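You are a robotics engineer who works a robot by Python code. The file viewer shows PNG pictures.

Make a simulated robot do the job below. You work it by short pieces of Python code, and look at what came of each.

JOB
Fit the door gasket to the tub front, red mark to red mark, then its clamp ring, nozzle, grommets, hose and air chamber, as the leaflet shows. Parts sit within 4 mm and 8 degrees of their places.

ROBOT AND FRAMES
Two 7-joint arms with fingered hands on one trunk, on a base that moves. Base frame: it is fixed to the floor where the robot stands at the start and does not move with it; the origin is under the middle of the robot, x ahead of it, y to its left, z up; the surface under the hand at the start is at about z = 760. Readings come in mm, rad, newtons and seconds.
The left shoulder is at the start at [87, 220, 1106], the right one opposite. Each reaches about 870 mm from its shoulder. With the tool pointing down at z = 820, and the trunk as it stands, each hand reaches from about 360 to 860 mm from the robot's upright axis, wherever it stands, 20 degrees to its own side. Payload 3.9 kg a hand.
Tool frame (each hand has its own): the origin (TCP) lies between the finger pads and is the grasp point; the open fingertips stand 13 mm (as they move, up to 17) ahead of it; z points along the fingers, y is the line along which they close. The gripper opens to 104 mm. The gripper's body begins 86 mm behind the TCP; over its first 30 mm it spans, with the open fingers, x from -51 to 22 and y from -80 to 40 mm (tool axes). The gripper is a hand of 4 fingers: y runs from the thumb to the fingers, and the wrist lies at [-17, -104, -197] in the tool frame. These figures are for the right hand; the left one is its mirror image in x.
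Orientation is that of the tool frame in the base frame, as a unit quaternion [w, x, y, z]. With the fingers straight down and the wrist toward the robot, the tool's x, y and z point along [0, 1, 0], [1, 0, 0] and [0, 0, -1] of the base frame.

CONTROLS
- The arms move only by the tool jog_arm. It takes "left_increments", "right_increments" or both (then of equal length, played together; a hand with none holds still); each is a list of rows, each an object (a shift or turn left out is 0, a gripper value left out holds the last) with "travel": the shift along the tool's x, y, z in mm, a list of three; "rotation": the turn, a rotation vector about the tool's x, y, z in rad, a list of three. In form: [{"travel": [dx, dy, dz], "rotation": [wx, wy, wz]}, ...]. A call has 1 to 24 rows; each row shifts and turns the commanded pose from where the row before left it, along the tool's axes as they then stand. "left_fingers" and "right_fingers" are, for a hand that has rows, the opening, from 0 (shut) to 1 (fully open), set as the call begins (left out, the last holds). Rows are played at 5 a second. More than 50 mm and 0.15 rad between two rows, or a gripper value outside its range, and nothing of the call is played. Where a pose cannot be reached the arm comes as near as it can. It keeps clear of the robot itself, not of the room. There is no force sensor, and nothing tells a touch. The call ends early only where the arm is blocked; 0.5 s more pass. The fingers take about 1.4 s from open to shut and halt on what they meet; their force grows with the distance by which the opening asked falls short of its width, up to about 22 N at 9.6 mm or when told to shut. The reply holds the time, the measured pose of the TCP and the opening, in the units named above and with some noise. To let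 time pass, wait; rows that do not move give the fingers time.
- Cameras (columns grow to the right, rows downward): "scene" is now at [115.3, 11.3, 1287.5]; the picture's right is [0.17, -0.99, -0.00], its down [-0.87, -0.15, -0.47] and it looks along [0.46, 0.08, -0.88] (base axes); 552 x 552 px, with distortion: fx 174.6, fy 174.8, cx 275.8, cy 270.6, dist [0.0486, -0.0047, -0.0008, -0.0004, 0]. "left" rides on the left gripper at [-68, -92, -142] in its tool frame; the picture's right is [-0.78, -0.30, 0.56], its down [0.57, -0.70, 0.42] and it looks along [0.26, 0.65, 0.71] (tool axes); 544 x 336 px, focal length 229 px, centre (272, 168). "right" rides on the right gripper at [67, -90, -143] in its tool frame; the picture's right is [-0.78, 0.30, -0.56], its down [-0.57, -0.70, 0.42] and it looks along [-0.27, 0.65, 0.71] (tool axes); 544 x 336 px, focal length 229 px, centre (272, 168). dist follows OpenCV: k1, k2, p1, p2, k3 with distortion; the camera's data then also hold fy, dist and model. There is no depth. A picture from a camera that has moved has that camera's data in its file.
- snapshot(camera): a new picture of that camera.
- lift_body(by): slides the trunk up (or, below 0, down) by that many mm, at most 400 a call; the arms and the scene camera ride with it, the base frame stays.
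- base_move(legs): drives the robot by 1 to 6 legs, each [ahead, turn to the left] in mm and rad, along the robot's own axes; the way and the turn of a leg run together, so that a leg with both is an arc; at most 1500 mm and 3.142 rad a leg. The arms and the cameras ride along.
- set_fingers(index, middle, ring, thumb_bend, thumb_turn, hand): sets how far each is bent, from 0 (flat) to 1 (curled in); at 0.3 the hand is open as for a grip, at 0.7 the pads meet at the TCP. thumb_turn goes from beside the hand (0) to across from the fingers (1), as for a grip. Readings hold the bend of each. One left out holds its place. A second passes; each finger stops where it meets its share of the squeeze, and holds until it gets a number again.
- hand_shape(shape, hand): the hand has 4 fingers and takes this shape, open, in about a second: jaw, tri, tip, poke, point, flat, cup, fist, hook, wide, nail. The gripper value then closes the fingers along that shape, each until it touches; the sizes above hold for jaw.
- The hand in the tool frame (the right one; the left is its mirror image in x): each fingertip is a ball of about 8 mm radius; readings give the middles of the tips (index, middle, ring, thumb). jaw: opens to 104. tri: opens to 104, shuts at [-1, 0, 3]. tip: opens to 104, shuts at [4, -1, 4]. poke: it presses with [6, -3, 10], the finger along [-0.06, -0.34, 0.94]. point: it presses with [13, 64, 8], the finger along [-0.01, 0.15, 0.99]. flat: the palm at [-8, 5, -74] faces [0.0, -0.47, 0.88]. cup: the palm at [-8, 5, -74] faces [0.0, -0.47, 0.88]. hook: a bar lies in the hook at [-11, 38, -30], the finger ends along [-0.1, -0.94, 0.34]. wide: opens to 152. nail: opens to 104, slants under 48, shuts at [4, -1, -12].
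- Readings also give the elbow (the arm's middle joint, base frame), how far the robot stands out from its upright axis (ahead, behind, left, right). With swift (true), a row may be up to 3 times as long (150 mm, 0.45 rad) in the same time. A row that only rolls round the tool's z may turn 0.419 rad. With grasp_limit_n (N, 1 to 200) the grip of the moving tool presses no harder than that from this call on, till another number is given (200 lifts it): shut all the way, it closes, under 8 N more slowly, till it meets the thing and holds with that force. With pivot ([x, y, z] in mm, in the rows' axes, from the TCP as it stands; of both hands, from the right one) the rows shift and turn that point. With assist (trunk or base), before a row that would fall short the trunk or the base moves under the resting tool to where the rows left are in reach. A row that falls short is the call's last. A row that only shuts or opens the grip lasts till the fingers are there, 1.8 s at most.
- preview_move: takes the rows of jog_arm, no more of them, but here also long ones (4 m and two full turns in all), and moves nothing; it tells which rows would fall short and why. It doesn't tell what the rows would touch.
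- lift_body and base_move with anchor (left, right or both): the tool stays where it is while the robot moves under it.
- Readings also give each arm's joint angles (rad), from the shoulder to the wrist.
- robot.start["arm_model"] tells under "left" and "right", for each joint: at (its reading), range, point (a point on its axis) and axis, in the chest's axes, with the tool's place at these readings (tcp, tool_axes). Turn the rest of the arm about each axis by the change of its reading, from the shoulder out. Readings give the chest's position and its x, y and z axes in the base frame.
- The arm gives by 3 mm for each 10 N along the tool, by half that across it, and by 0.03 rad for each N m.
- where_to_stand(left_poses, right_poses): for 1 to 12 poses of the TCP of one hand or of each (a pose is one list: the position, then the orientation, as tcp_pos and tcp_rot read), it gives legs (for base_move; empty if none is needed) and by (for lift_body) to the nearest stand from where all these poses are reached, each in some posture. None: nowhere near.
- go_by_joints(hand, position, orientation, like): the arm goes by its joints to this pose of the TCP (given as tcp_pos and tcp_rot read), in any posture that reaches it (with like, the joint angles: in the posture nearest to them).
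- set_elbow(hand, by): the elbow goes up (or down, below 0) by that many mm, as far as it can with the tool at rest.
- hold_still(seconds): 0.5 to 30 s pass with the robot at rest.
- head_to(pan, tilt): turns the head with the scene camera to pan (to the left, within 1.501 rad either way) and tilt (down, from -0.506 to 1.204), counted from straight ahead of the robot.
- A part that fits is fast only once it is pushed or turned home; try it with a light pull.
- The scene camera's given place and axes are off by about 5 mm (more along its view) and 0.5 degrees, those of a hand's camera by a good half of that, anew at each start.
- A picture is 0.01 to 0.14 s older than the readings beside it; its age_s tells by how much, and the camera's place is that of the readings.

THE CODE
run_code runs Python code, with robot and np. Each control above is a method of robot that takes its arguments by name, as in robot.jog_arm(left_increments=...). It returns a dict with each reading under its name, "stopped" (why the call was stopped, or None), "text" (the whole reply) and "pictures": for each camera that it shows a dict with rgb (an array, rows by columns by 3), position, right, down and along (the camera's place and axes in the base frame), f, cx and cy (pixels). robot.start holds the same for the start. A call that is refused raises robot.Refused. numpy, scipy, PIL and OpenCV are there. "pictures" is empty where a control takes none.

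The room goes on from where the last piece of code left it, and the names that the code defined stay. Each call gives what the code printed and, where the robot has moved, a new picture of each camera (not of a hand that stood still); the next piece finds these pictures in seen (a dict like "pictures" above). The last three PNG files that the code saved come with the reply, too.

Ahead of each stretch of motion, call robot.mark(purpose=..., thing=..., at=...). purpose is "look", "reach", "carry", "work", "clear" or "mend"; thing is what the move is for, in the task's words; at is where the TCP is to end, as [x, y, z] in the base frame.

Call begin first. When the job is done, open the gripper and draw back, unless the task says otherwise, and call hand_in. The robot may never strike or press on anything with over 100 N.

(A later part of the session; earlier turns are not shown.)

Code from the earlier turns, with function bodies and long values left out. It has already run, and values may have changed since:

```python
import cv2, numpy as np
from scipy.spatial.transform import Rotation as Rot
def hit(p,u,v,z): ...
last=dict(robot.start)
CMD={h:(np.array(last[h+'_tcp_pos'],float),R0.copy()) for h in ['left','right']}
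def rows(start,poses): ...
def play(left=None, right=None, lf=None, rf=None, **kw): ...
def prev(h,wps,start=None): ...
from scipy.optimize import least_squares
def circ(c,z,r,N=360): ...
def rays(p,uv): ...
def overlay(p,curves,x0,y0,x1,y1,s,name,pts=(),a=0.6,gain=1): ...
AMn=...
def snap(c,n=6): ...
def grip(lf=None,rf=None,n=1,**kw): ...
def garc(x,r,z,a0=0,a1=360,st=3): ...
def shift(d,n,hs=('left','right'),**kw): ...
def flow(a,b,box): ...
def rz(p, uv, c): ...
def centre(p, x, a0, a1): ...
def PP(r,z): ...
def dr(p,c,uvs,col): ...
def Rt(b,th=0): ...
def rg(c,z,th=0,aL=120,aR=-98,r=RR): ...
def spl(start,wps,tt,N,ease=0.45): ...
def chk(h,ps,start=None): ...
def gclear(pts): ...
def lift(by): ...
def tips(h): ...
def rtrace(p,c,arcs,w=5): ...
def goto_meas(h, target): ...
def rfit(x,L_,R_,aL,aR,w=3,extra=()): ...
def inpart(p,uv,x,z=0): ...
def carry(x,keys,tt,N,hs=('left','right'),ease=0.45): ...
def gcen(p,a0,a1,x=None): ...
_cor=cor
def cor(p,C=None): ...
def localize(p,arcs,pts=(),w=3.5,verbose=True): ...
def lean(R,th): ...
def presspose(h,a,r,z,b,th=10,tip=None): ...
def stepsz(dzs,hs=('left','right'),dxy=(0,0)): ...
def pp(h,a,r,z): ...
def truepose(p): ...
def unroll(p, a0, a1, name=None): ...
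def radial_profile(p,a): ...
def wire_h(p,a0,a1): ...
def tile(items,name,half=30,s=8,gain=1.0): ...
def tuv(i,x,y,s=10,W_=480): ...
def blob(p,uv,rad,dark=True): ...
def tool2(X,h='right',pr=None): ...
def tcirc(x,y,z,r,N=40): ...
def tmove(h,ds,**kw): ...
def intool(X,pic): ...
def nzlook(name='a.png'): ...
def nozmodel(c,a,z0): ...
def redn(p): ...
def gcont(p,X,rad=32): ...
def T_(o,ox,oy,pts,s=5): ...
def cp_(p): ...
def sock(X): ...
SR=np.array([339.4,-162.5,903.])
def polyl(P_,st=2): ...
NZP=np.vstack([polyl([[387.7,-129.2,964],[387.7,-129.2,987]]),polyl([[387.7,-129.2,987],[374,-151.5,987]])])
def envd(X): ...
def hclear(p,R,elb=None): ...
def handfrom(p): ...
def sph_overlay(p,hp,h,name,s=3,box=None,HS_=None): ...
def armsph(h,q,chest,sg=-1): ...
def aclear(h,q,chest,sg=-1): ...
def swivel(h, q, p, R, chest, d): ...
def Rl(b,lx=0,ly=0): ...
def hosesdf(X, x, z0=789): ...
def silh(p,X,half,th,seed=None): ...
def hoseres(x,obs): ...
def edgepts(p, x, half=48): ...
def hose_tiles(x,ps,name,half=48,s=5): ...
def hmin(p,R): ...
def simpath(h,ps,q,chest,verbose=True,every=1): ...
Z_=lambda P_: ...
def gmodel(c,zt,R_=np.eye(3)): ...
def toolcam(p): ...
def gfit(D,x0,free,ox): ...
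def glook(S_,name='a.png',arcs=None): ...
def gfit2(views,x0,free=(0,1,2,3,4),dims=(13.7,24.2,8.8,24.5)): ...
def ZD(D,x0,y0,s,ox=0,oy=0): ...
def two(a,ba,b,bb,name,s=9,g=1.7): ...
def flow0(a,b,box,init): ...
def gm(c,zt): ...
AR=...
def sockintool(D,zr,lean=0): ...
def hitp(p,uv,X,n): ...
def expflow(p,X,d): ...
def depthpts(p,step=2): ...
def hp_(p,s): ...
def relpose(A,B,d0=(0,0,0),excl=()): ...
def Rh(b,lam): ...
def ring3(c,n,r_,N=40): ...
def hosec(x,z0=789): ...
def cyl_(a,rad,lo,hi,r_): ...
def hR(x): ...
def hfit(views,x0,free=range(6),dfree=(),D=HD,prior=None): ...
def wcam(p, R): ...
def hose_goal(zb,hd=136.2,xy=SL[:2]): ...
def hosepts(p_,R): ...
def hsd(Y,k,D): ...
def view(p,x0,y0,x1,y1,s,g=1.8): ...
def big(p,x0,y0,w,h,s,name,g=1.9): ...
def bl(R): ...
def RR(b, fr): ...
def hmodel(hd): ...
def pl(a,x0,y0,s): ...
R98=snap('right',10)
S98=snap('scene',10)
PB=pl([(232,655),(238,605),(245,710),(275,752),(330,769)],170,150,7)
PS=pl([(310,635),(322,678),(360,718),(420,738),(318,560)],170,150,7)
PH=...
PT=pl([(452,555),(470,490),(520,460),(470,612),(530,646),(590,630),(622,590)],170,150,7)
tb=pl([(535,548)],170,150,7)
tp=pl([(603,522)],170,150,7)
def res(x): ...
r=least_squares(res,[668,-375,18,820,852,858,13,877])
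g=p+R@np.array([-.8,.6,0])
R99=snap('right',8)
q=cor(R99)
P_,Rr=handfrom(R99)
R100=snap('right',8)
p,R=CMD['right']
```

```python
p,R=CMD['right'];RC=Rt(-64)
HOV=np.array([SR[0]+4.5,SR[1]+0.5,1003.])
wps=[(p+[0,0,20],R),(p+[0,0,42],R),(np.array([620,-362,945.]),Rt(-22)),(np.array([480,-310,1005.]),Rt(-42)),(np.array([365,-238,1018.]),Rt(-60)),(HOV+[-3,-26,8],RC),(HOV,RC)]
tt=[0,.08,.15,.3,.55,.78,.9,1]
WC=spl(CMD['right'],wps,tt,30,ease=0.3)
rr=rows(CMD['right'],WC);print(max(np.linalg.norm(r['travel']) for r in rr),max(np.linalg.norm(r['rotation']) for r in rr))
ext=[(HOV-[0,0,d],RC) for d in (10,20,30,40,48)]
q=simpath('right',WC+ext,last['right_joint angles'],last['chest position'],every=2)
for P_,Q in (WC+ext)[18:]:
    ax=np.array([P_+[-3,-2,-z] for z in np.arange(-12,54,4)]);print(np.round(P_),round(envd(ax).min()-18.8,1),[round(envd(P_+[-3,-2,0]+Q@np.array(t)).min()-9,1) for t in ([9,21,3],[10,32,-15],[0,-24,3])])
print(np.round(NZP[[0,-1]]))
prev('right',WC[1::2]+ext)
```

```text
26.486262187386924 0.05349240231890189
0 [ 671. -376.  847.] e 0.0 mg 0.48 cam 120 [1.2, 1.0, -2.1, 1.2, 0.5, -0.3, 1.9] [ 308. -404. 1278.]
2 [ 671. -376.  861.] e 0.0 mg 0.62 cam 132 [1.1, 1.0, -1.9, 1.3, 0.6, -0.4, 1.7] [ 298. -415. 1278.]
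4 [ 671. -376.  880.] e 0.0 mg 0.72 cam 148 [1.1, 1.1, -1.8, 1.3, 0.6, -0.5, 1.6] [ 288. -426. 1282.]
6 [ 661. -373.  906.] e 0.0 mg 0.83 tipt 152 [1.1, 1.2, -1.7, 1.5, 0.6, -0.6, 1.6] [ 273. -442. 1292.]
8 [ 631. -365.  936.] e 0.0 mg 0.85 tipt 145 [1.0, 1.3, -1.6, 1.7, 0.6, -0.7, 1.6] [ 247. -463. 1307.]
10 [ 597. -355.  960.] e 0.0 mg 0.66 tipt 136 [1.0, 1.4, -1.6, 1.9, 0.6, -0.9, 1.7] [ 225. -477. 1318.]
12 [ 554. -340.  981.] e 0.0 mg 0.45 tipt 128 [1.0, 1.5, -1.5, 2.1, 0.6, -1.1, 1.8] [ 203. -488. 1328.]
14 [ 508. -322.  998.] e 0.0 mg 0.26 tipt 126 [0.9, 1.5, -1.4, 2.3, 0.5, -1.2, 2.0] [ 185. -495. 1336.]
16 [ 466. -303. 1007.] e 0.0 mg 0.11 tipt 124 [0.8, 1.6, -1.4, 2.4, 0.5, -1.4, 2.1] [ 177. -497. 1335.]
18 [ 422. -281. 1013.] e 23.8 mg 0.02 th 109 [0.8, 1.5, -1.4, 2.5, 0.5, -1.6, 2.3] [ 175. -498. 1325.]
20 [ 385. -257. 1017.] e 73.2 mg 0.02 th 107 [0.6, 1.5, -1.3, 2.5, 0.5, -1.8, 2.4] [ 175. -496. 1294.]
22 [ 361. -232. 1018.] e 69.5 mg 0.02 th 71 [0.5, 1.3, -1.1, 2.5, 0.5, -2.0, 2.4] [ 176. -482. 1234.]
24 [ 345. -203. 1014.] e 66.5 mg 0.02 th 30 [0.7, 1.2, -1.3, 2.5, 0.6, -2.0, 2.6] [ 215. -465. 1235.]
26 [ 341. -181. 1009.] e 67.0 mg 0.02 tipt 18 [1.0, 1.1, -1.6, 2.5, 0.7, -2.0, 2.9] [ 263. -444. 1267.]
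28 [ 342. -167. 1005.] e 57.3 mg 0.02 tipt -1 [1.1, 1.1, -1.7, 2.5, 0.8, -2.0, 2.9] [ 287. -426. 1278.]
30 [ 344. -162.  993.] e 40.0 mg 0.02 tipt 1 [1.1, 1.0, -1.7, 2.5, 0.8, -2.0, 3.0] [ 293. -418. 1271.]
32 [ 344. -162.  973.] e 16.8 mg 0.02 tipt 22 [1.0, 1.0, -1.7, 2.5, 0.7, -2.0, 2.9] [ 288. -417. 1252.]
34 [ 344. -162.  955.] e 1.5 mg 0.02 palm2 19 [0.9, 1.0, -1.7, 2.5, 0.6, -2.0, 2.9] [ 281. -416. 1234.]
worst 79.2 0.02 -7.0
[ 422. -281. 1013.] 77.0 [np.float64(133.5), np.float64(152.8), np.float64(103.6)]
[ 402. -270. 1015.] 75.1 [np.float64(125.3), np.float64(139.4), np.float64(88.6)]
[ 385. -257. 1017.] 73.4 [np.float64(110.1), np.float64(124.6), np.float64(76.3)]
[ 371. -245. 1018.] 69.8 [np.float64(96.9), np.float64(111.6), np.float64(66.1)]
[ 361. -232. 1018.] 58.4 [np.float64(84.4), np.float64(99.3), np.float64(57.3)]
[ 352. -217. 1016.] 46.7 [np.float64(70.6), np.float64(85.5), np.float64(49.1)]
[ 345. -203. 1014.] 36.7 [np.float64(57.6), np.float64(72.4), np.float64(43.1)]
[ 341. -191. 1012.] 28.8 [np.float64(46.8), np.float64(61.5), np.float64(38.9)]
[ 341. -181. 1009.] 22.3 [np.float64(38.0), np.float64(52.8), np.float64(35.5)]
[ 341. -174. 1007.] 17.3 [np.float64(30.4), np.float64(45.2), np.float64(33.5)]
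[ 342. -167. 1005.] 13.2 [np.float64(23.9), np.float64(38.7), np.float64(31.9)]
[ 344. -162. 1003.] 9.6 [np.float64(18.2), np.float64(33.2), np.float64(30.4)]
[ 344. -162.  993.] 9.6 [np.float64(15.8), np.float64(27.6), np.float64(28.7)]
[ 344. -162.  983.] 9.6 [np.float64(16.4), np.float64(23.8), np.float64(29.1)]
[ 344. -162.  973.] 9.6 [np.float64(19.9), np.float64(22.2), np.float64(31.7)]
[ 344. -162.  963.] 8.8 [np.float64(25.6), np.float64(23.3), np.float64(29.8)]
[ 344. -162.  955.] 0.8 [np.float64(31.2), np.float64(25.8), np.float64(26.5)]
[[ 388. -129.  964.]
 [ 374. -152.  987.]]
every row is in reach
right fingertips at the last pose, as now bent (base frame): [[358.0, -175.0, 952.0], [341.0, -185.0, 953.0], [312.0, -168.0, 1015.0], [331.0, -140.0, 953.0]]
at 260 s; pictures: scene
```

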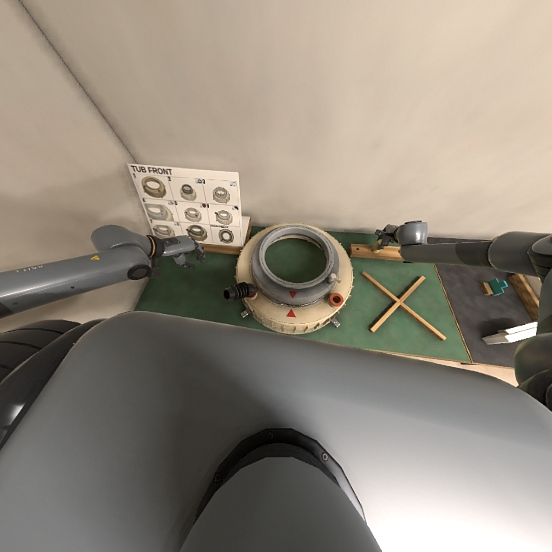

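```python
p,R=CMD['right']
for dz,bb in ((130,-64),(130,-58)):
    RC=Rt(bb);st=(p+[0,0,dz],R)
    wps=[(np.array([510,-320,1000.]),Rt(-38)),(np.array([375,-240,1014.]),Rt(bb+5)),(HOV+[-2,-26,6],RC),(HOV,RC)]
    tt=[0,.38,.7,.87,1]
    WC=spl(st,wps,tt,22,ease=0.45);ext=[(HOV-[0,0,d],RC) for d in (10,20,30,40,48)]
    q=simpath('right',WC+ext,last['right_joint angles'],np.array(last['chest position'])+[0,0,dz],every=3)
print(AMn['right']['rg'])
```

```text
0 [ 659. -373.  974.] e 0.0 mg 0.51 tipt 180 [1.2, 1.0, -2.1, 1.2, 0.5, -0.4, 1.9] [ 302. -411. 1408.]
3 [ 612. -360.  984.] e 0.0 mg 0.77 tipt 158 [1.0, 1.1, -1.8, 1.5, 0.4, -0.7, 1.9] [ 264. -445. 1403.]
6 [ 551. -337.  994.] e 0.0 mg 0.72 tipt 135 [0.8, 1.2, -1.6, 1.8, 0.3, -0.9, 2.0] [ 229. -467. 1397.]
9 [ 481. -307. 1004.] e 0.0 mg 0.48 tipt 122 [0.7, 1.3, -1.5, 2.0, 0.3, -1.2, 2.2] [ 202. -478. 1383.]
12 [ 405. -265. 1012.] e 0.0 mg 0.28 tipt 79 [0.5, 1.2, -1.4, 2.2, 0.2, -1.6, 2.4] [ 181. -475. 1348.]
15 [ 357. -219. 1013.] e 0.0 mg 0.16 tipt 41 [0.3, 1.0, -1.3, 2.3, 0.1, -1.8, 2.4] [ 162. -449. 1289.]
18 [ 342. -181. 1008.] e 0.0 mg 0.03 tipt 31 [0.2, 0.8, -1.2, 2.2, 0.0, -2.0, 2.4] [ 139. -410. 1237.]
21 [ 344. -162. 1003.] e 1.3 mg 0.02 tipf 23 [0.1, 0.7, -1.2, 2.1, -0.1, -2.0, 2.3] [ 112. -377. 1207.]
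24 [ 344. -162.  973.] e 0.0 mg 0.12 tipf 26 [-0.0, 0.5, -1.1, 2.0, -0.3, -1.9, 2.1] [  75. -351. 1189.]
26 [ 344. -162.  955.] e 0.0 mg 0.2 palm2 19 [-0.1, 0.5, -1.0, 1.9, -0.4, -1.8, 2.1] [  54. -332. 1181.]
worst 1.7 0.02 19.0
0 [ 659. -373.  974.] e 0.0 mg 0.51 tipt 180 [1.2, 1.0, -2.1, 1.2, 0.5, -0.4, 1.9] [ 302. -411. 1408.]
3 [ 612. -360.  984.] e 0.0 mg 0.77 tipt 158 [1.0, 1.1, -1.8, 1.5, 0.4, -0.7, 1.9] [ 264. -445. 1403.]
6 [ 551. -337.  994.] e 0.0 mg 0.72 tipt 135 [0.8, 1.2, -1.6, 1.8, 0.3, -0.9, 2.0] [ 229. -467. 1397.]
9 [ 481. -307. 1004.] e 0.0 mg 0.47 tipt 122 [0.7, 1.3, -1.5, 2.0, 0.3, -1.2, 2.2] [ 201. -478. 1384.]
12 [ 405. -265. 1012.] e 0.0 mg 0.27 tipt 80 [0.5, 1.2, -1.4, 2.2, 0.2, -1.5, 2.3] [ 177. -478. 1354.]
15 [ 357. -219. 1013.] e 0.0 mg 0.22 tipt 44 [0.3, 1.1, -1.4, 2.3, 0.1, -1.8, 2.4] [ 159. -456. 1297.]
18 [ 342. -181. 1008.] e 0.0 mg 0.09 tipt 33 [0.2, 0.8, -1.3, 2.2, -0.0, -1.9, 2.3] [ 137. -418. 1245.]
21 [ 344. -162. 1003.] e 0.0 mg 0.08 tipf 22 [0.1, 0.7, -1.2, 2.2, -0.2, -1.9, 2.2] [ 112. -388. 1215.]
24 [ 344. -162.  973.] e 0.0 mg 0.18 tipf 24 [-0.0, 0.6, -1.1, 2.0, -0.3, -1.8, 2.1] [  78. -366. 1197.]
26 [ 344. -162.  955.] e 0.0 mg 0.25 palm2 19 [-0.1, 0.5, -1.0, 2.0, -0.4, -1.8, 2.0] [  58. -349. 1189.]
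worst 0.0 0.08 19.0
[[-1.2  3. ]
 [-0.4  2.6]
 [-2.6  2.6]
 [ 0.   2.5]
 [-2.9  2.9]
 [-2.   2. ]
 [-3.   3. ]]
at 260 s; pictures: none, as the robot has not moved
```

```python
RC=Rt(-58);HOV=np.array([SR[0]+4.5,SR[1]+0.5,1000.])
robot.mark(purpose='carry',thing='air chamber',at=[float(a) for a in HOV])
lift(150)
R101=snap('right',8)
big(R101,200,160,120,120,8,'a.png')
wps=[(np.array([510,-320,1003.]),Rt(-37)),(np.array([375,-240,1010.]),Rt(-54)),(HOV+[-2,-26,5],RC),(HOV,RC)]
WC=spl(CMD['right'],wps,[0,.38,.7,.87,1],20,ease=0.5);ext=[(HOV-[0,0,d],RC) for d in (15,30,45)]
prev('right',WC+ext)
print(last['right_fingertips'])
```

```text
left [ 373.9  345.1 1123.7] err [ 1.9 -1.9 -1.3] rot err deg [ 0.1  0.1 -0.3] w 17.2 q [-0.96, 1.52, 0.29, 2.37, 1.08, -0.44, 0.12] elb [-5.5, 503.9, 1485.1]
right [ 668.3 -373.8  992.5] err [-2.4  2.1  1. ] rot err deg [0.1 0.1 0.4] w 26.5 q [1.21, 0.96, -2.17, 1.18, 0.48, -0.29, 1.97] elb [309.9, -399.6, 1430.2]
chest [0.7, 0.5, 1468.0]
every row is in reach
right fingertips at the last pose, as now bent (base frame): [[359.0, -174.0, 952.0], [343.0, -186.0, 952.0], [314.0, -174.0, 1021.0], [328.0, -142.0, 954.0]]
[[9.0, 20.7, 3.4], [-10.7, 21.0, 3.6], [-30.2, -4.0, -65.5], [0.2, -24.2, 2.1]]
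at 262 s; pictures: scene, right, left, a.png
```

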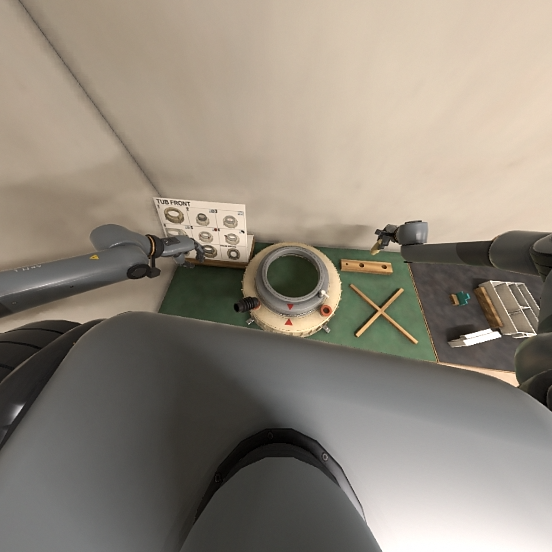

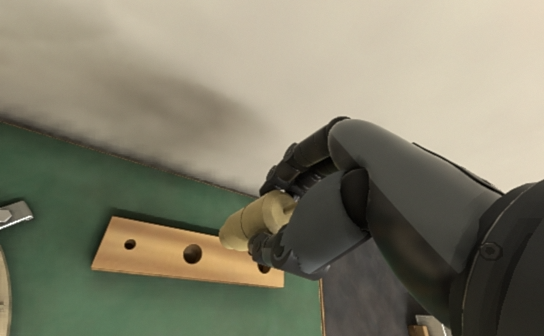

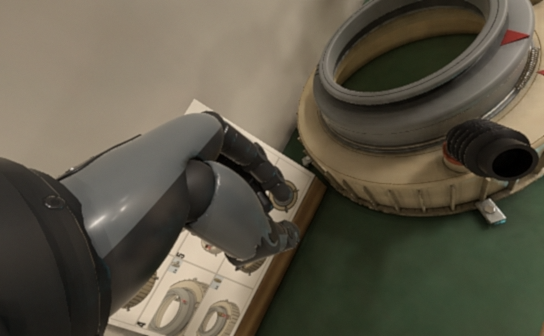

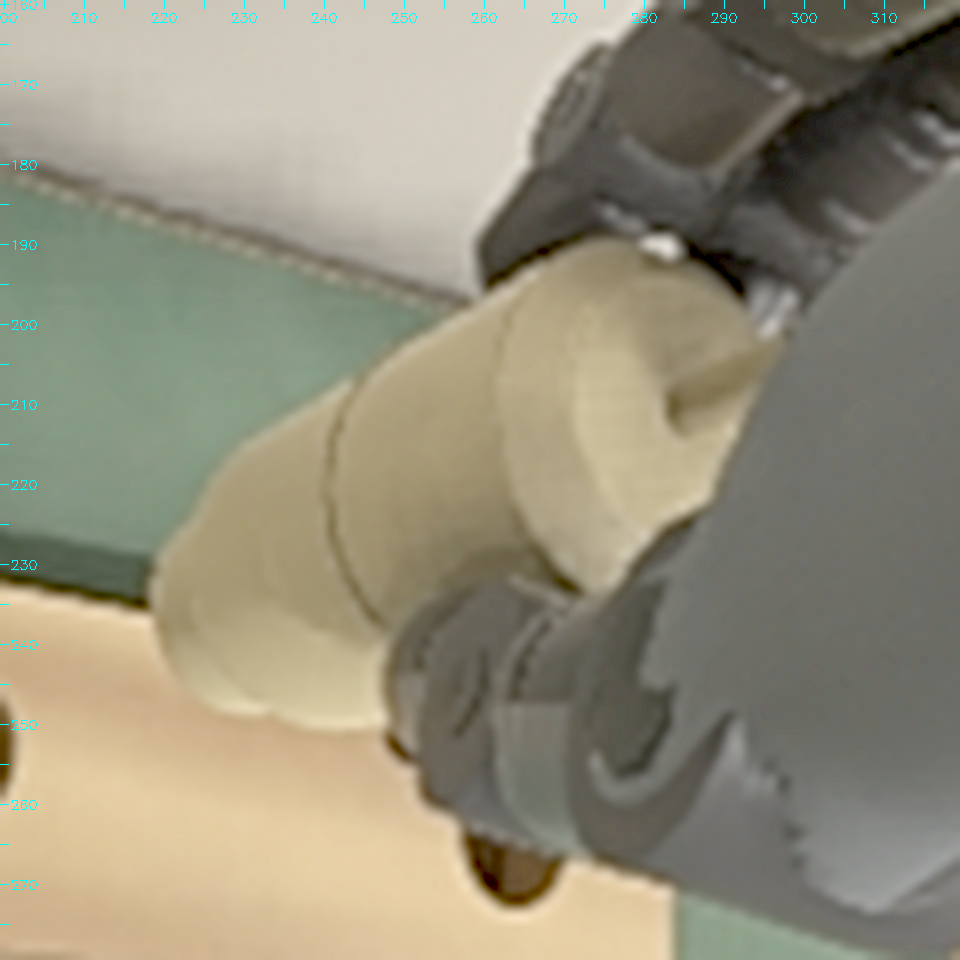

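```python
def toolcam(p):
    q=cor(p);P_,R=handfrom(p);q0=dict(p);
    return q,P_,R
CD=dict(sb=(-22,12.9),b=(0,18.3),s=(33.9,18.8),h=(64.7,18.3),t=(69.2,12.8))
def cfit(p,O,x0,prior_z=None,free_ls=True):
    q=_cor(p);P_,R=handfrom(p);o_=R.T@(q['position']-P_);ds={k:rays(q,v)@R for k,v in O.items()}
    def f(x):
        Q=Rot.from_rotvec(np.radians([x[3],x[4],0])).as_matrix()@np.diag([1,-1,-1.]);ol=(o_-x[:3])@Q;o=[]
        for k,d in ds.items():
            z,r_=CD[k] if k!='tb' else (69.2,0)
            if k=='sb': z=-x[5]
            dl=d@Q;t=(z-ol[2])/dl[:,2];X=ol+dl*t[:,None]
            o.append(np.linalg.norm(X[:,:2],axis=1)-r_ if r_ else X[0,:2]*.5)
        if prior_z: o.append([(x[2]-prior_z)/1.0])
        if not free_ls: o.append([(x[5]-x0[5])*10])
        return np.concatenate(o)
    r=least_squares(f,x0,loss='soft_l1',f_scale=.5);return r.x,np.round(r.fun,1)
O=dict(sb=pl([(163,557),(152,600),(160,650),(190,695),(230,713)],200,160,8),b=pl([(205,490),(193,595),(215,655),(260,705),(300,724),(340,729)],200,160,8),
 s=pl([(365,372),(338,420),(327,490),(335,550),(360,600),(380,622)],200,160,8),h=pl([(520,290),(500,350),(497,420),(510,490),(540,550),(575,588),(600,237)],200,160,8),
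 t=pl([(590,310),(575,380),(583,450),(612,510),(640,540)],200,160,8),tb=pl([(688,408)],200,160,8))
for pz in (None,53.4):
    x,fn=cfit(R101,O,[0,0,53.4,0,0,22],pz);print(np.round(x,1),fn)
O0=dict(b=pl([(215,530),(199,590),(210,650),(250,703),(305,721)],190,130,6),s=pl([(330,442),(305,490),(300,555),(320,615),(365,662),(420,682)],190,130,6),h=pl([(445,385),(424,450),(432,520),(470,585),(520,620),(510,352)],190,130,6),t=pl([(481,480),(500,535),(545,575)],190,130,6),tb=pl([(567,470)],190,130,6))
x0,fn=cfit(R99,O0,[0,0,53.4,0,0,22],53.4,False);print(np.round(x0,1),fn)
CX=x
```

```text
[ 0.7 -1.  49.4 -1.5  0.3 25.4] [-0.1 -0.1 -0.1  0.3  0.2  0.4  0.2  0.2  0.1 -0.1 -0.2  0.  -0.1 -0.2 -0.1 -0.4 -0.8  0.2 -0.4 -0.5 -0.   0.2  0.2  0.3  0.5 -0.2  0.1  0.5  0.7  0.2 -0.2]
[-0.3  0.4 53.3 -0.7  0.8 24.4] [-0.1 -0.2 -0.1  0.3  0.2  0.3  0.1  0.1  0.1 -0.  -0.1  0.2 -0.1 -0.2 -0.  -0.3 -0.6  0.3 -0.3 -0.5  0.   0.4  0.4  0.8  0.5 -0.4 -0.1  0.5  0.8 -0.1 -0.4
 -0.1]
[ 1.   1.  53.5 -0.1  0.6 22. ] [ 0.2 -0.2 -0.1  0.3  0.2  0.6 -0.  -0.1 -0.  -0.2 -0.2 -0.1 -0.3 -0.1 -0.2 -0.5 -0.3  0.3  0.8  0.6  0.1 -0.4  0.1  0. ]
at 262 s; pictures: none, as the robot has not moved
```

```python
HOV=np.array([342.5,-161.7,1000.])
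wps=[(np.array([510,-320,1003.]),Rt(-37)),(np.array([375,-240,1010.]),Rt(-54)),(HOV+[-1,-26,5],RC),(HOV,RC)]
WC=spl(CMD['right'],wps,[0,.38,.7,.86,1],20,ease=0.5)
play(right=WC)
R102=snap('right',10);localize(R102,AR,w=4)
P_,Rr=handfrom(R102);TP=truepose(R102);print('true',TP(P_)[0],last['chest position'])
big(R102,180,170,120,110,9,'a.png')
def ccurves(p,x,keys=('sb','b')):
    P_,R=handfrom(p);TP=truepose(p);Q=Rot.from_rotvec(np.radians([x[3],x[4],0])).as_matrix()@np.diag([1,-1,-1.]);o=[]
    for k in keys:
        z,r_=CD[k];z=-x[5] if k=='sb' else z
        o.append(TP((circ([0,0],z,r_,50)@Q.T+x[:3])@R.T+P_))
    return o
cv=ccurves(R102,CX);print('stem bottom',cv[0].mean(0),'base',cv[1].mean(0),SR)
overlay(cor(R102),[circ(SR,911.8,24.2,60),circ(SR,911.8,13.7,50)]+cv,190,200,270,275,12,'b.png',gain=1.6)
```

```text
right [ 339.  -162.5 1002. ] err [-3.5 -0.8  2. ] rot err deg [-0.1  0.2  0.4] w 26.6 q [0.87, 0.87, -1.89, 2.23, 0.41, -1.78, 2.86] elb [278.4, -401.0, 1345.6]
right fix [0.13, -0.43, 0.85, 0.17, 0.11, 0.19] med res px 0.06 [15, 21, 54]
true [ 338.8 -163.7 1000.5] [0.6, 0.2, 1467.5]
stem bottom [ 339.3 -164.4  922.8] base [ 338.8 -164.3  947.2] [ 339.4 -162.5  903. ]
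at 267 s; pictures: scene, right, a.png, b.png
```

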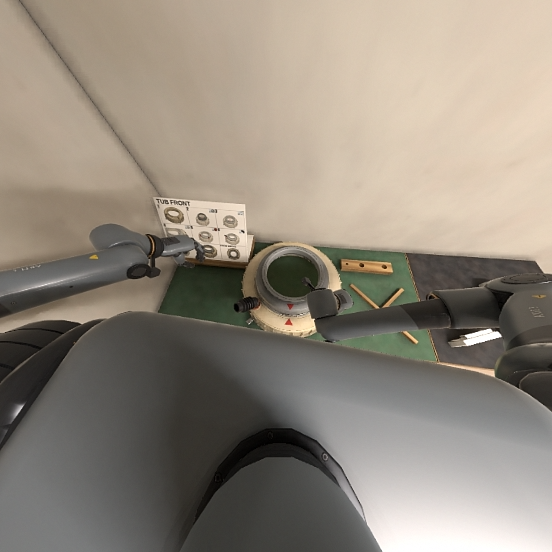

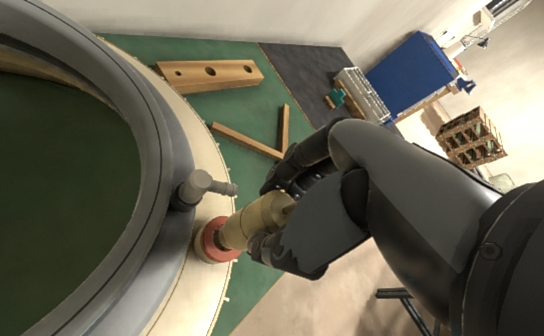

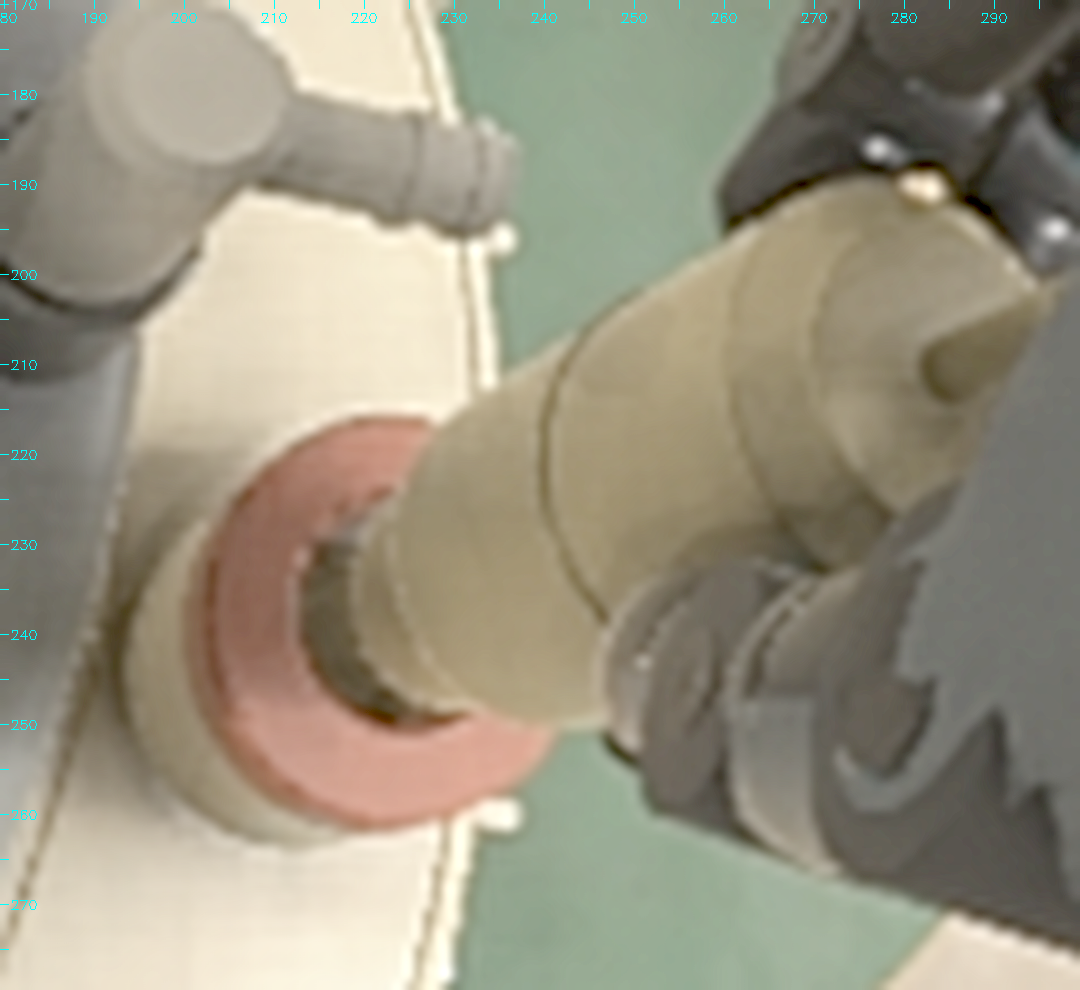

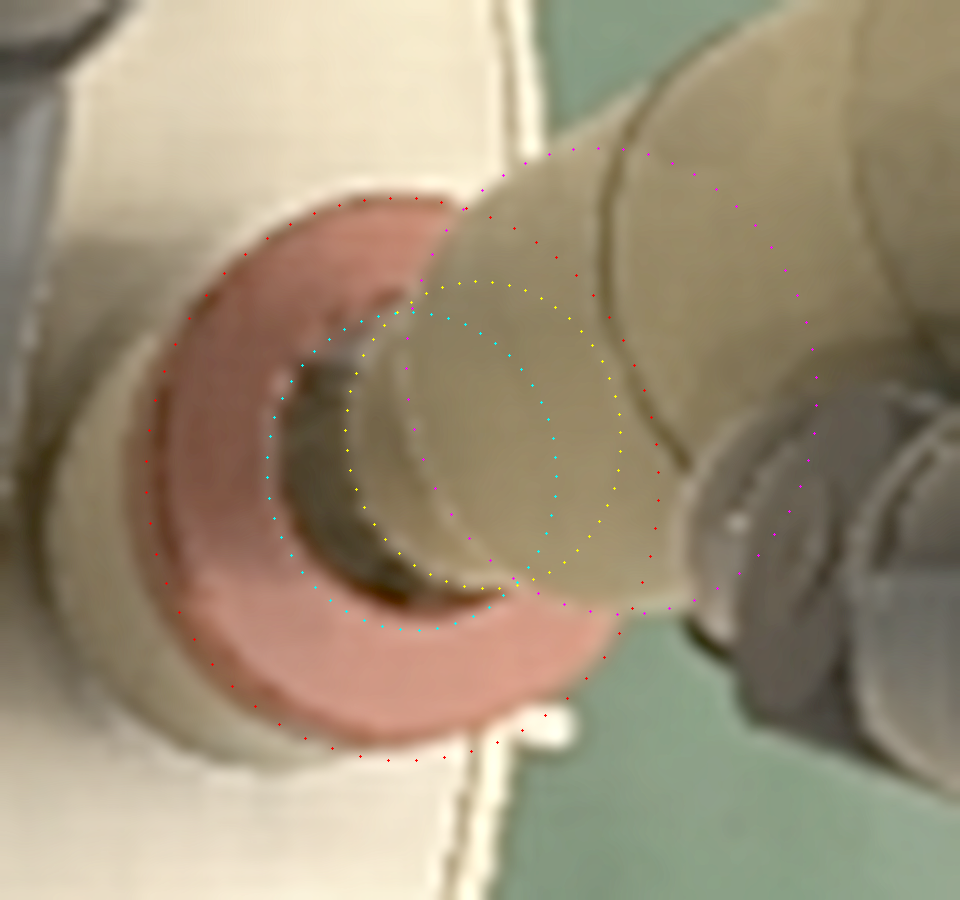

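```python
q=cor(R102)
bo=pl([(280,450),(290,510),(325,570),(370,600),(420,612),(470,603),(330,320),(390,292)],190,200,12)
fo=pl([(165,450),(175,370),(215,290),(270,235),(340,203),(410,195),(175,550),(215,640),(280,705),(350,735),(430,740),(510,720),(570,685),(615,625)],190,200,12)
def fc(X):
    r=least_squares(lambda c:np.linalg.norm(X[:,:2]-c[:2],axis=1)-c[2],[X[:,0].mean(),X[:,1].mean(),15]);return np.round(r.x,1),np.round(r.fun,1)
for z in (911.8,910,908):
    print(z,fc(np.array([hit(q,u,v,z) for u,v in bo])),fc(np.array([hit(q,u,v,z) for u,v in fo]))[0])
O=dict(sb=pl([(357,560),(354,600),(366,645),(395,688),(440,710)],180,170,9),b=pl([(410,475),(395,530),(396,590),(415,650),(460,703),(510,720),(560,725)],180,170,9),
 s=pl([(600,322),(560,380),(543,450),(550,520),(575,580),(603,615)],180,170,9),h=pl([(760,225),(735,290),(729,370),(742,450),(775,520),(815,562),(850,180)],180,170,9),
 t=pl([(850,240),(820,300),(815,370),(835,440),(885,505)],180,170,9),tb=pl([(948,370)],180,170,9))
CX2,fn=cfit(R102,O,[0,0,53.4,0,0,24],53.4);print(np.round(CX2,1),fn)
cv=ccurves(R102,CX2);print(cv[0].mean(0),cv[1].mean(0))
print(q['position'])
```

```text
911.8 (array([ 340.4, -164.5,   14.1]), array([-0.3, -0.1,  0.2,  0.1,  0. , -0.2,  0.2, -0. ])) [ 339.9 -163.5   23.7]
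910 (array([ 340.4, -165.4,   14.2]), array([-0.3, -0.1,  0.2,  0.1,  0. , -0.2,  0.2, -0. ])) [ 339.8 -164.3   23.9]
908 (array([ 340.3, -166.4,   14.3]), array([-0.3, -0.1,  0.2,  0.1,  0. , -0.2,  0.2, -0. ])) [ 339.8 -165.3   24.1]
[-0.3  0.3 53.4 -0.8  0.2 23.6] [ 0.1 -0.  -0.2  0.1  0.  -0.3 -0.1  0.3  0.7  0.7 -0.3 -0.7 -0.3 -0.4 -0.2 -0.1 -0.1 -0.3  0.6 -0.2 -0.4 -0.   0.3  0.1  0.3  0.6 -0.1 -0.   0.2  0.4 -0.2
 -0.3 -0. ]
[ 339.  -164.5  923.5] [ 338.7 -164.2  947.1]
[ 349.3  -49.  1145.7]
at 267 s; pictures: none, as the robot has not moved
```

```python
robot.mark(purpose='carry',thing='air chamber',at=[343.5,-161.1,965])
stepsz([-3,-7,-9.5],hs=('right',),dxy=(1.0,0.6))
R103=snap('right',12);localize(R103,AR,w=4)
P_,Rr=handfrom(R103);TP=truepose(R103);print('true',TP(P_)[0])
cv=ccurves(R103,CX2);print('stem bottom',cv[0].mean(0),'base',cv[1].mean(0))
big(R103,198,205,60,62,16,'a.png',g=1.3)
overlay(cor(R103),[circ([340,-163.7],911.8,23.8,60),circ([340,-163.7],911.8,13.7,50)]+cv,198,205,258,267,16,'b.png',gain=1.3)
```

```text
right [ 340.9 -161.2  991.6] err [-2.6 -0.1  1.1] rot err deg [-0.1  0.2  0.4] w 26.6 q [0.86, 0.86, -1.89, 2.19, 0.4, -1.76, 2.86] elb [273.7, -396.4, 1343.8]
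right fix [0.46, 0.5, 1.44, 0.21, 0.07, 0.22] med res px 0.06 [14, 21, 52]
true [ 340.4 -163.5  991.2]
stem bottom [ 340.6 -164.4  914.2] base [ 340.4 -164.1  937.8]
at 268 s; pictures: scene, right, a.png, b.png
```

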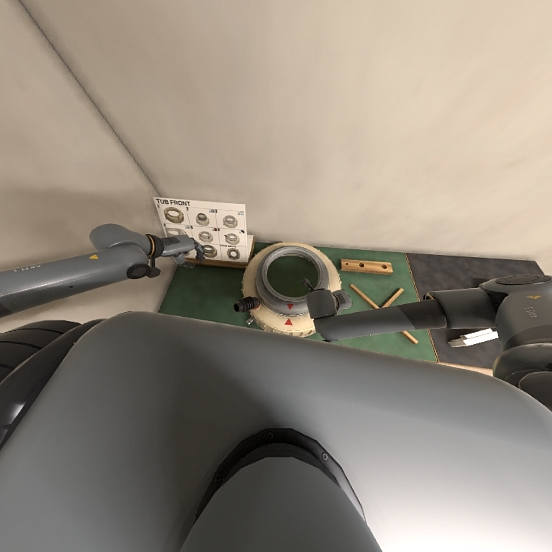

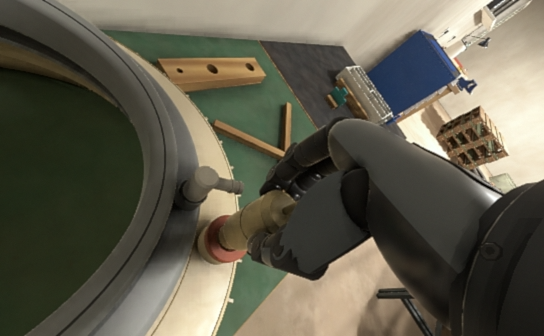

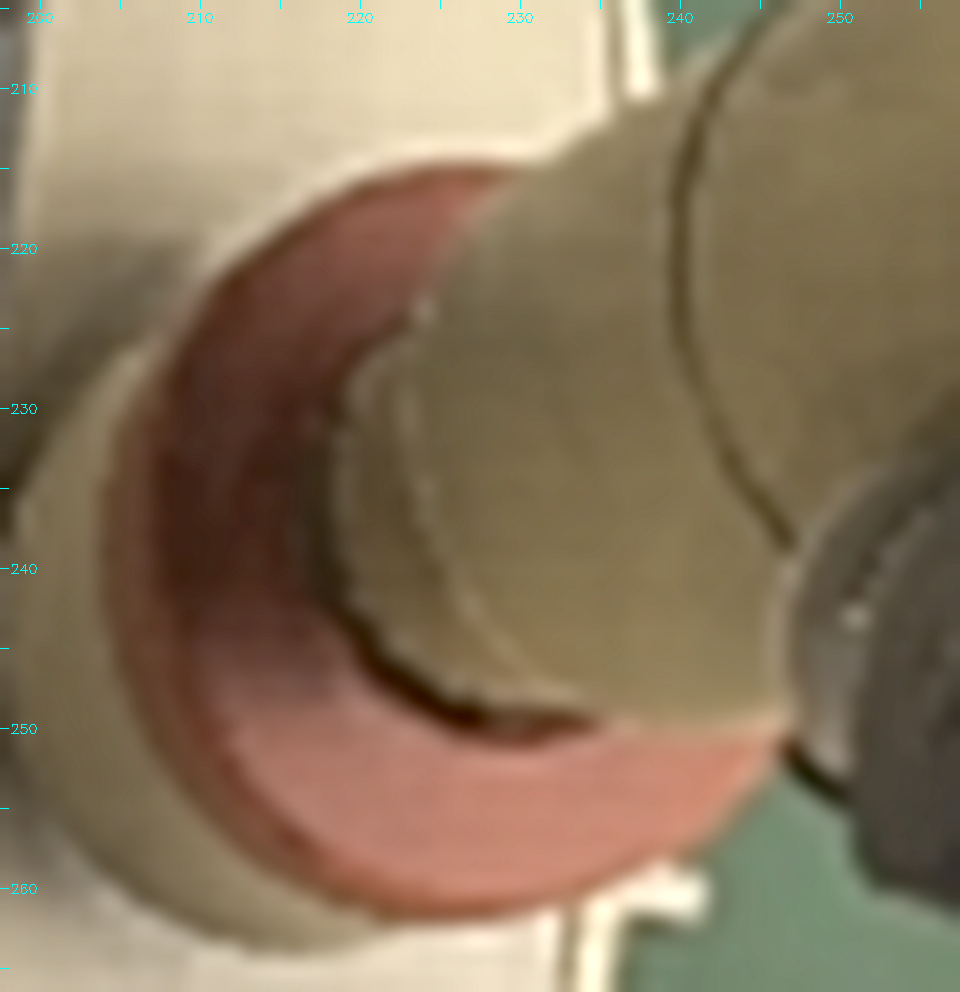

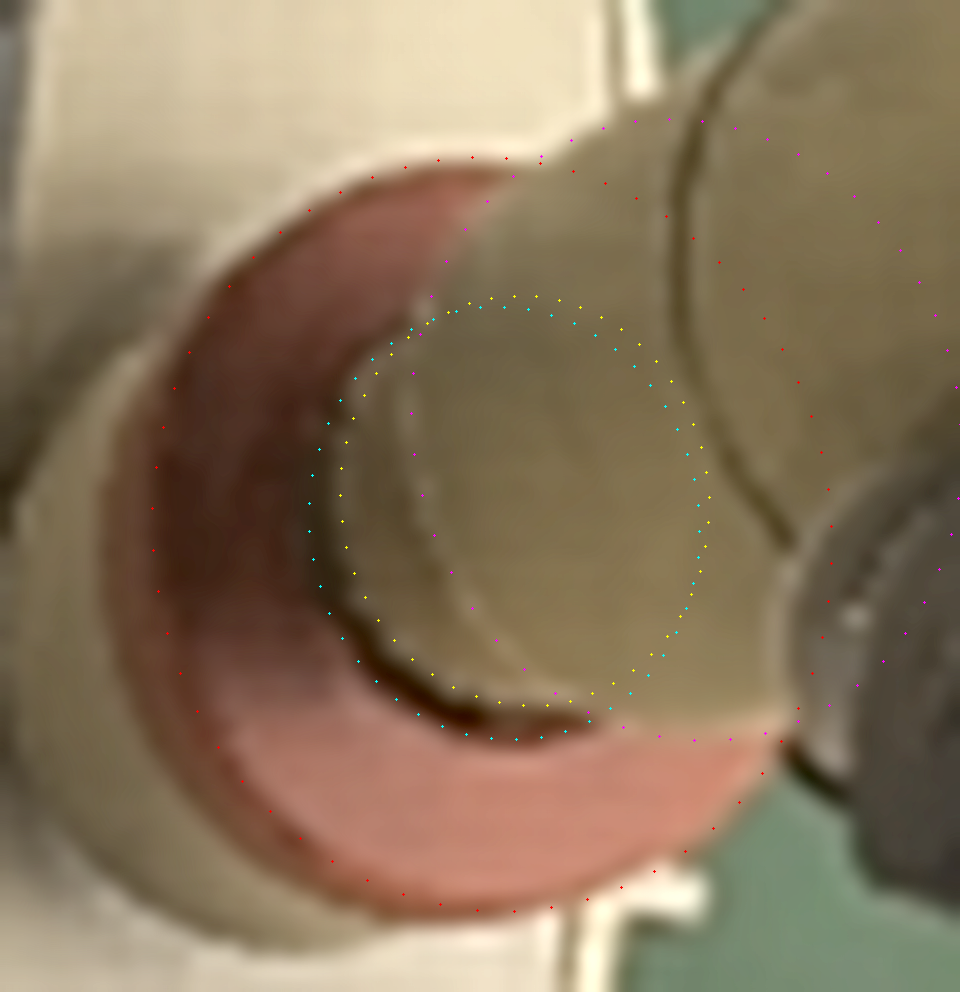

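```python
stepsz([-1,-4,-7.5],hs=('right',),dxy=(-0.6,0.6))
R104=snap('right',12);localize(R104,AR,w=4)
P_,Rr=handfrom(R104);TP=truepose(R104);print('true',TP(P_)[0])
cv=ccurves(R104,CX2);print('stem bottom',cv[0].mean(0),'base',cv[1].mean(0))
overlay(cor(R104),[circ([340,-163.7],911.8,23.8,60),circ([340,-163.7],911.8,13.7,50)]+cv,198,205,258,267,16,'b.png',gain=1.5)
```

```text
right [ 340.9 -161.4  985.1] err [-2.  -0.9  2.1] rot err deg [0.  0.3 0.4] w 26.7 q [0.85, 0.84, -1.9, 2.17, 0.39, -1.75, 2.86] elb [276.2, -392.3, 1336.7]
right fix [1.3, 0.53, 0.84, 0.17, 0.08, 0.18] med res px 0.06 [16, 21, 50]
true [ 340.  -162.9  983.6]
stem bottom [ 340.2 -163.7  906.7] base [ 339.9 -163.4  930.3]
at 268 s; pictures: scene, right, b.png
```

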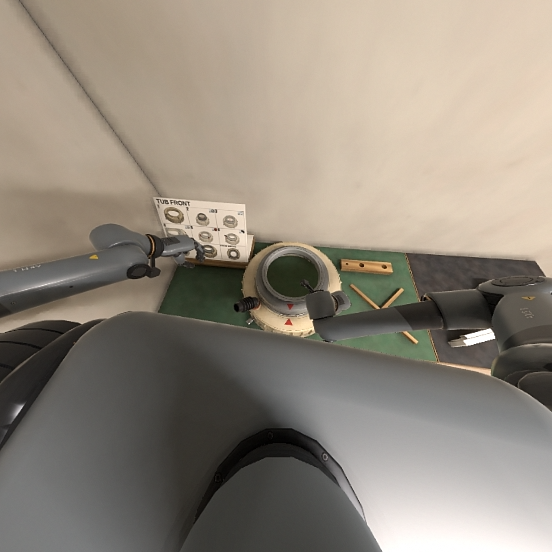

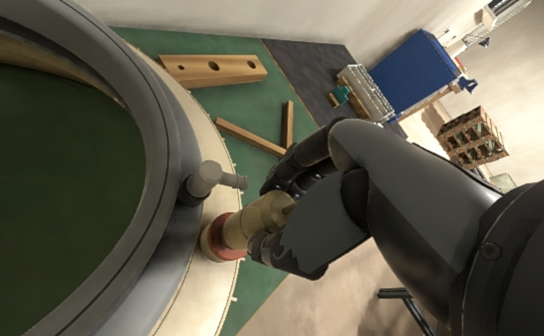

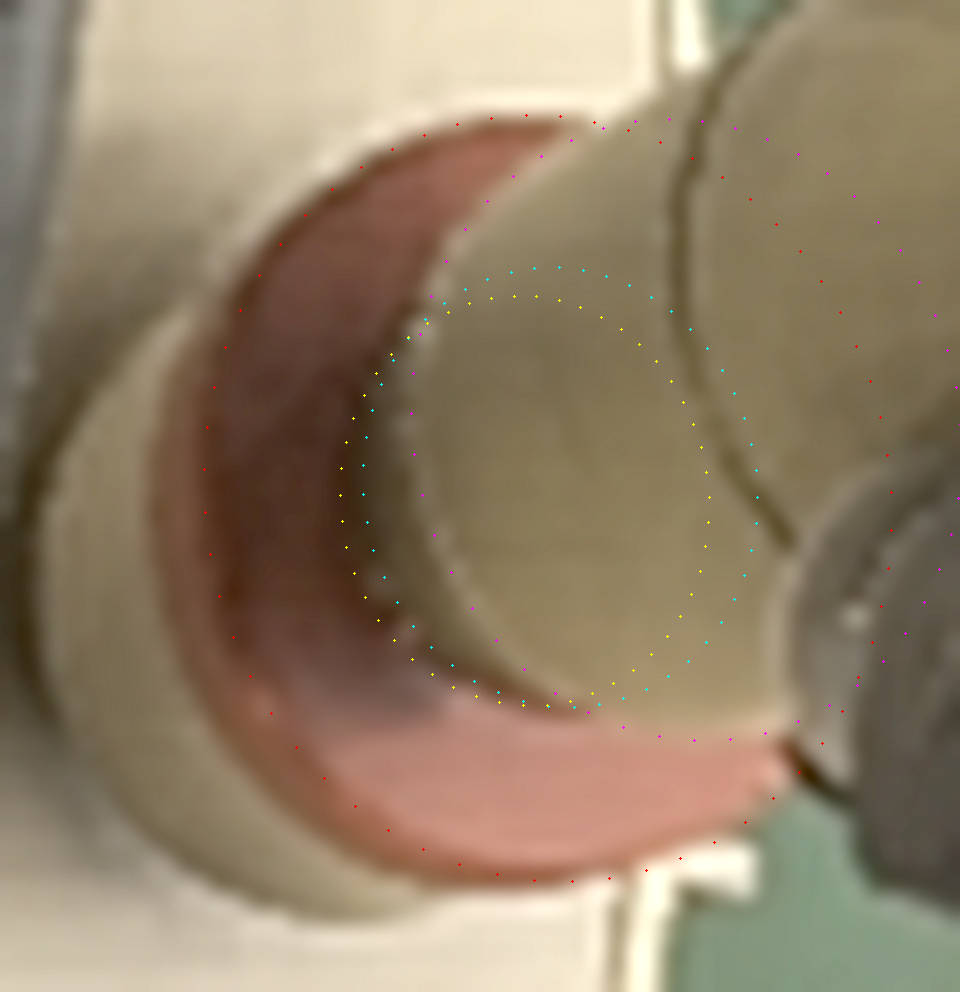

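```python
robot.mark(purpose='work',thing='air chamber',at=[342.9,-160.5,957.5])
stepsz([-5,-10,-14,-17,-19.5,-22,-24,-25.5,-25.5],hs=('right',))
R105=snap('right',12);localize(R105,AR,w=4)
P_,Rr=handfrom(R105);TP=truepose(R105);print('true',TP(P_)[0],last['right_fingertips'])
cv=ccurves(R105,CX2);print('stem bottom',cv[0].mean(0),'base',cv[1].mean(0))
overlay(cor(R105),[circ([340,-163.7],911.8,23.8,60),circ([340,-163.7],911.8,18.3,50)]+cv[1:],200,185,300,275,11,'b.png',gain=1.5)
print(flow0(R104,R105,(238,205,290,232),(0,0)))
```

```text
right [ 340.3 -161.8  963.9] err [-2.6 -1.3  6.4] rot err deg [-0.1 -0.   0.4] w 27.8 q [0.83, 0.8, -1.92, 2.09, 0.38, -1.72, 2.87] elb [274.4, -384.8, 1331.7]
right fix [1.17, 0.92, 1.85, 0.09, 0.0, 0.18] med res px 0.09 [7, 21, 44]
true [ 340.  -163.   963.4] [[9.0, 20.7, 3.4], [-11.5, 21.5, 3.3], [-30.2, -4.0, -65.5], [-1.4, -23.4, 2.1]]
stem bottom [ 340.4 -163.9  886.4] base [ 340.1 -163.6  910. ]
(array([ 3.1, -1.4], dtype=float32), 0.78)
at 270 s; pictures: scene, right, b.png
```

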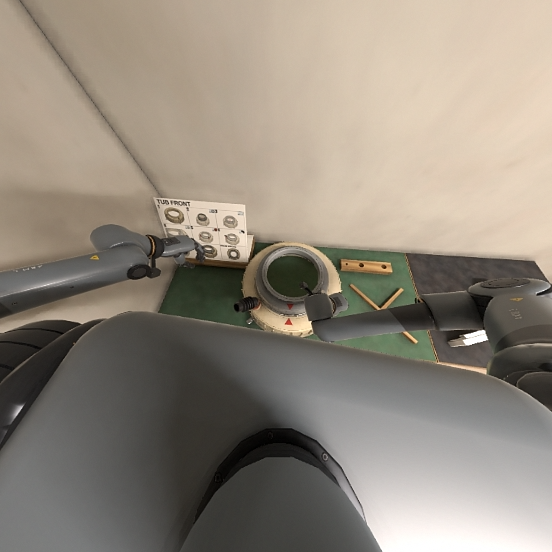

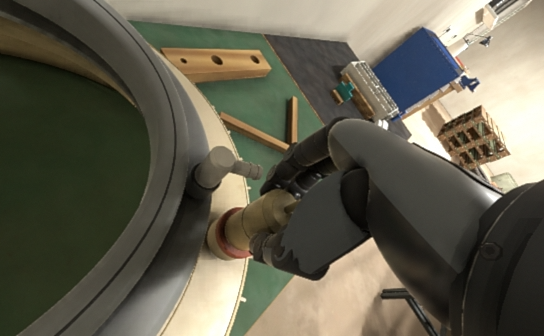

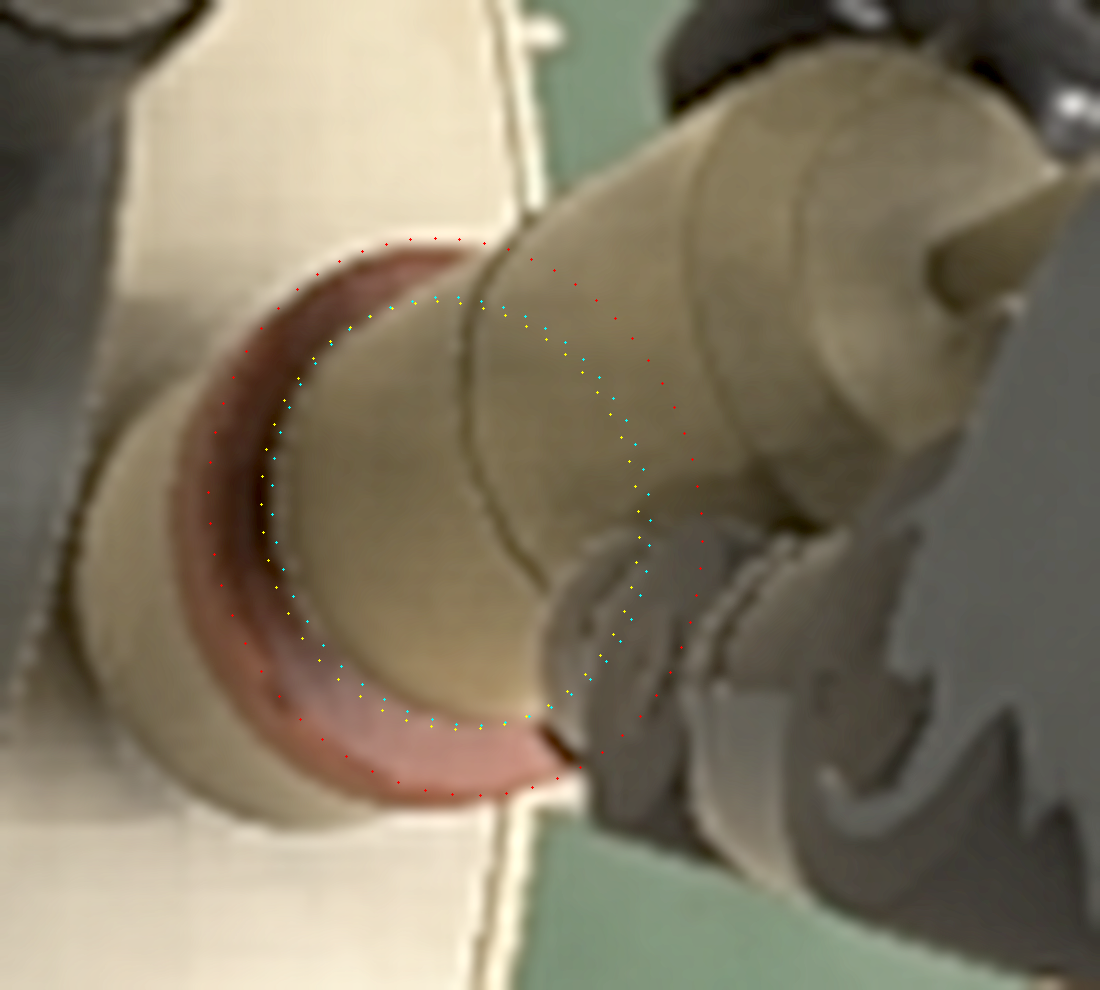

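```python
O=dict(b=pl([(345,340),(300,405),(282,490),(290,570),(325,650),(385,705),(460,726)],200,185,11),
 s=pl([(530,218),(485,275),(466,360),(470,450),(500,530),(540,582)],200,185,11),h=pl([(730,105),(698,175),(688,260),(700,350),(740,440),(790,510),(870,47)],200,185,11),
 t=pl([(830,130),(803,200),(805,285),(830,360),(890,440)],200,185,11),tb=pl([(962,268)],200,185,11))
for pz in (None,50,48,46):
    x,fn=cfit(R105,O,[0,0,50,0,0,24],pz,False);cv=ccurves(R105,x,('b','t'));print(pz,np.round(x,1),'base',np.round(cv[0].mean(0),1),'top',np.round(cv[1].mean(0),1),round(float(np.std(fn)),2))
q=cor(R105)
fo=pl([(205,490),(220,400),(260,330),(330,270),(420,245),(225,600),(275,690),(350,765),(440,795),(530,790)],200,185,11)
print(fc(np.array([hit(q,u,v,911.8) for u,v in fo]))[0])
big(R105,200,185,100,90,11,'a.png',g=1.4)
```

```text
None [-0.7 -0.3 49.5 -0.8 -0.5 24. ] base [ 339.4 -163.2  913.9] top [ 339.2 -162.   983.1] 0.23
50 [-0.8 -0.1 50.  -0.7 -0.4 24. ] base [ 339.4 -163.5  913.4] top [ 339.2 -162.3  982.6] 0.24
48 [-0.3 -0.8 48.  -1.1 -0.6 24. ] base [ 339.5 -162.6  915.3] top [ 339.2 -160.9  984.5] 0.24
46 [ 0.2 -1.5 46.1 -1.5 -0.9 24. ] base [ 339.5 -161.8  917.3] top [ 339.3 -159.5  986.4] 0.27
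[ 340.  -163.2   23.6]
at 270 s; pictures: a.png
```

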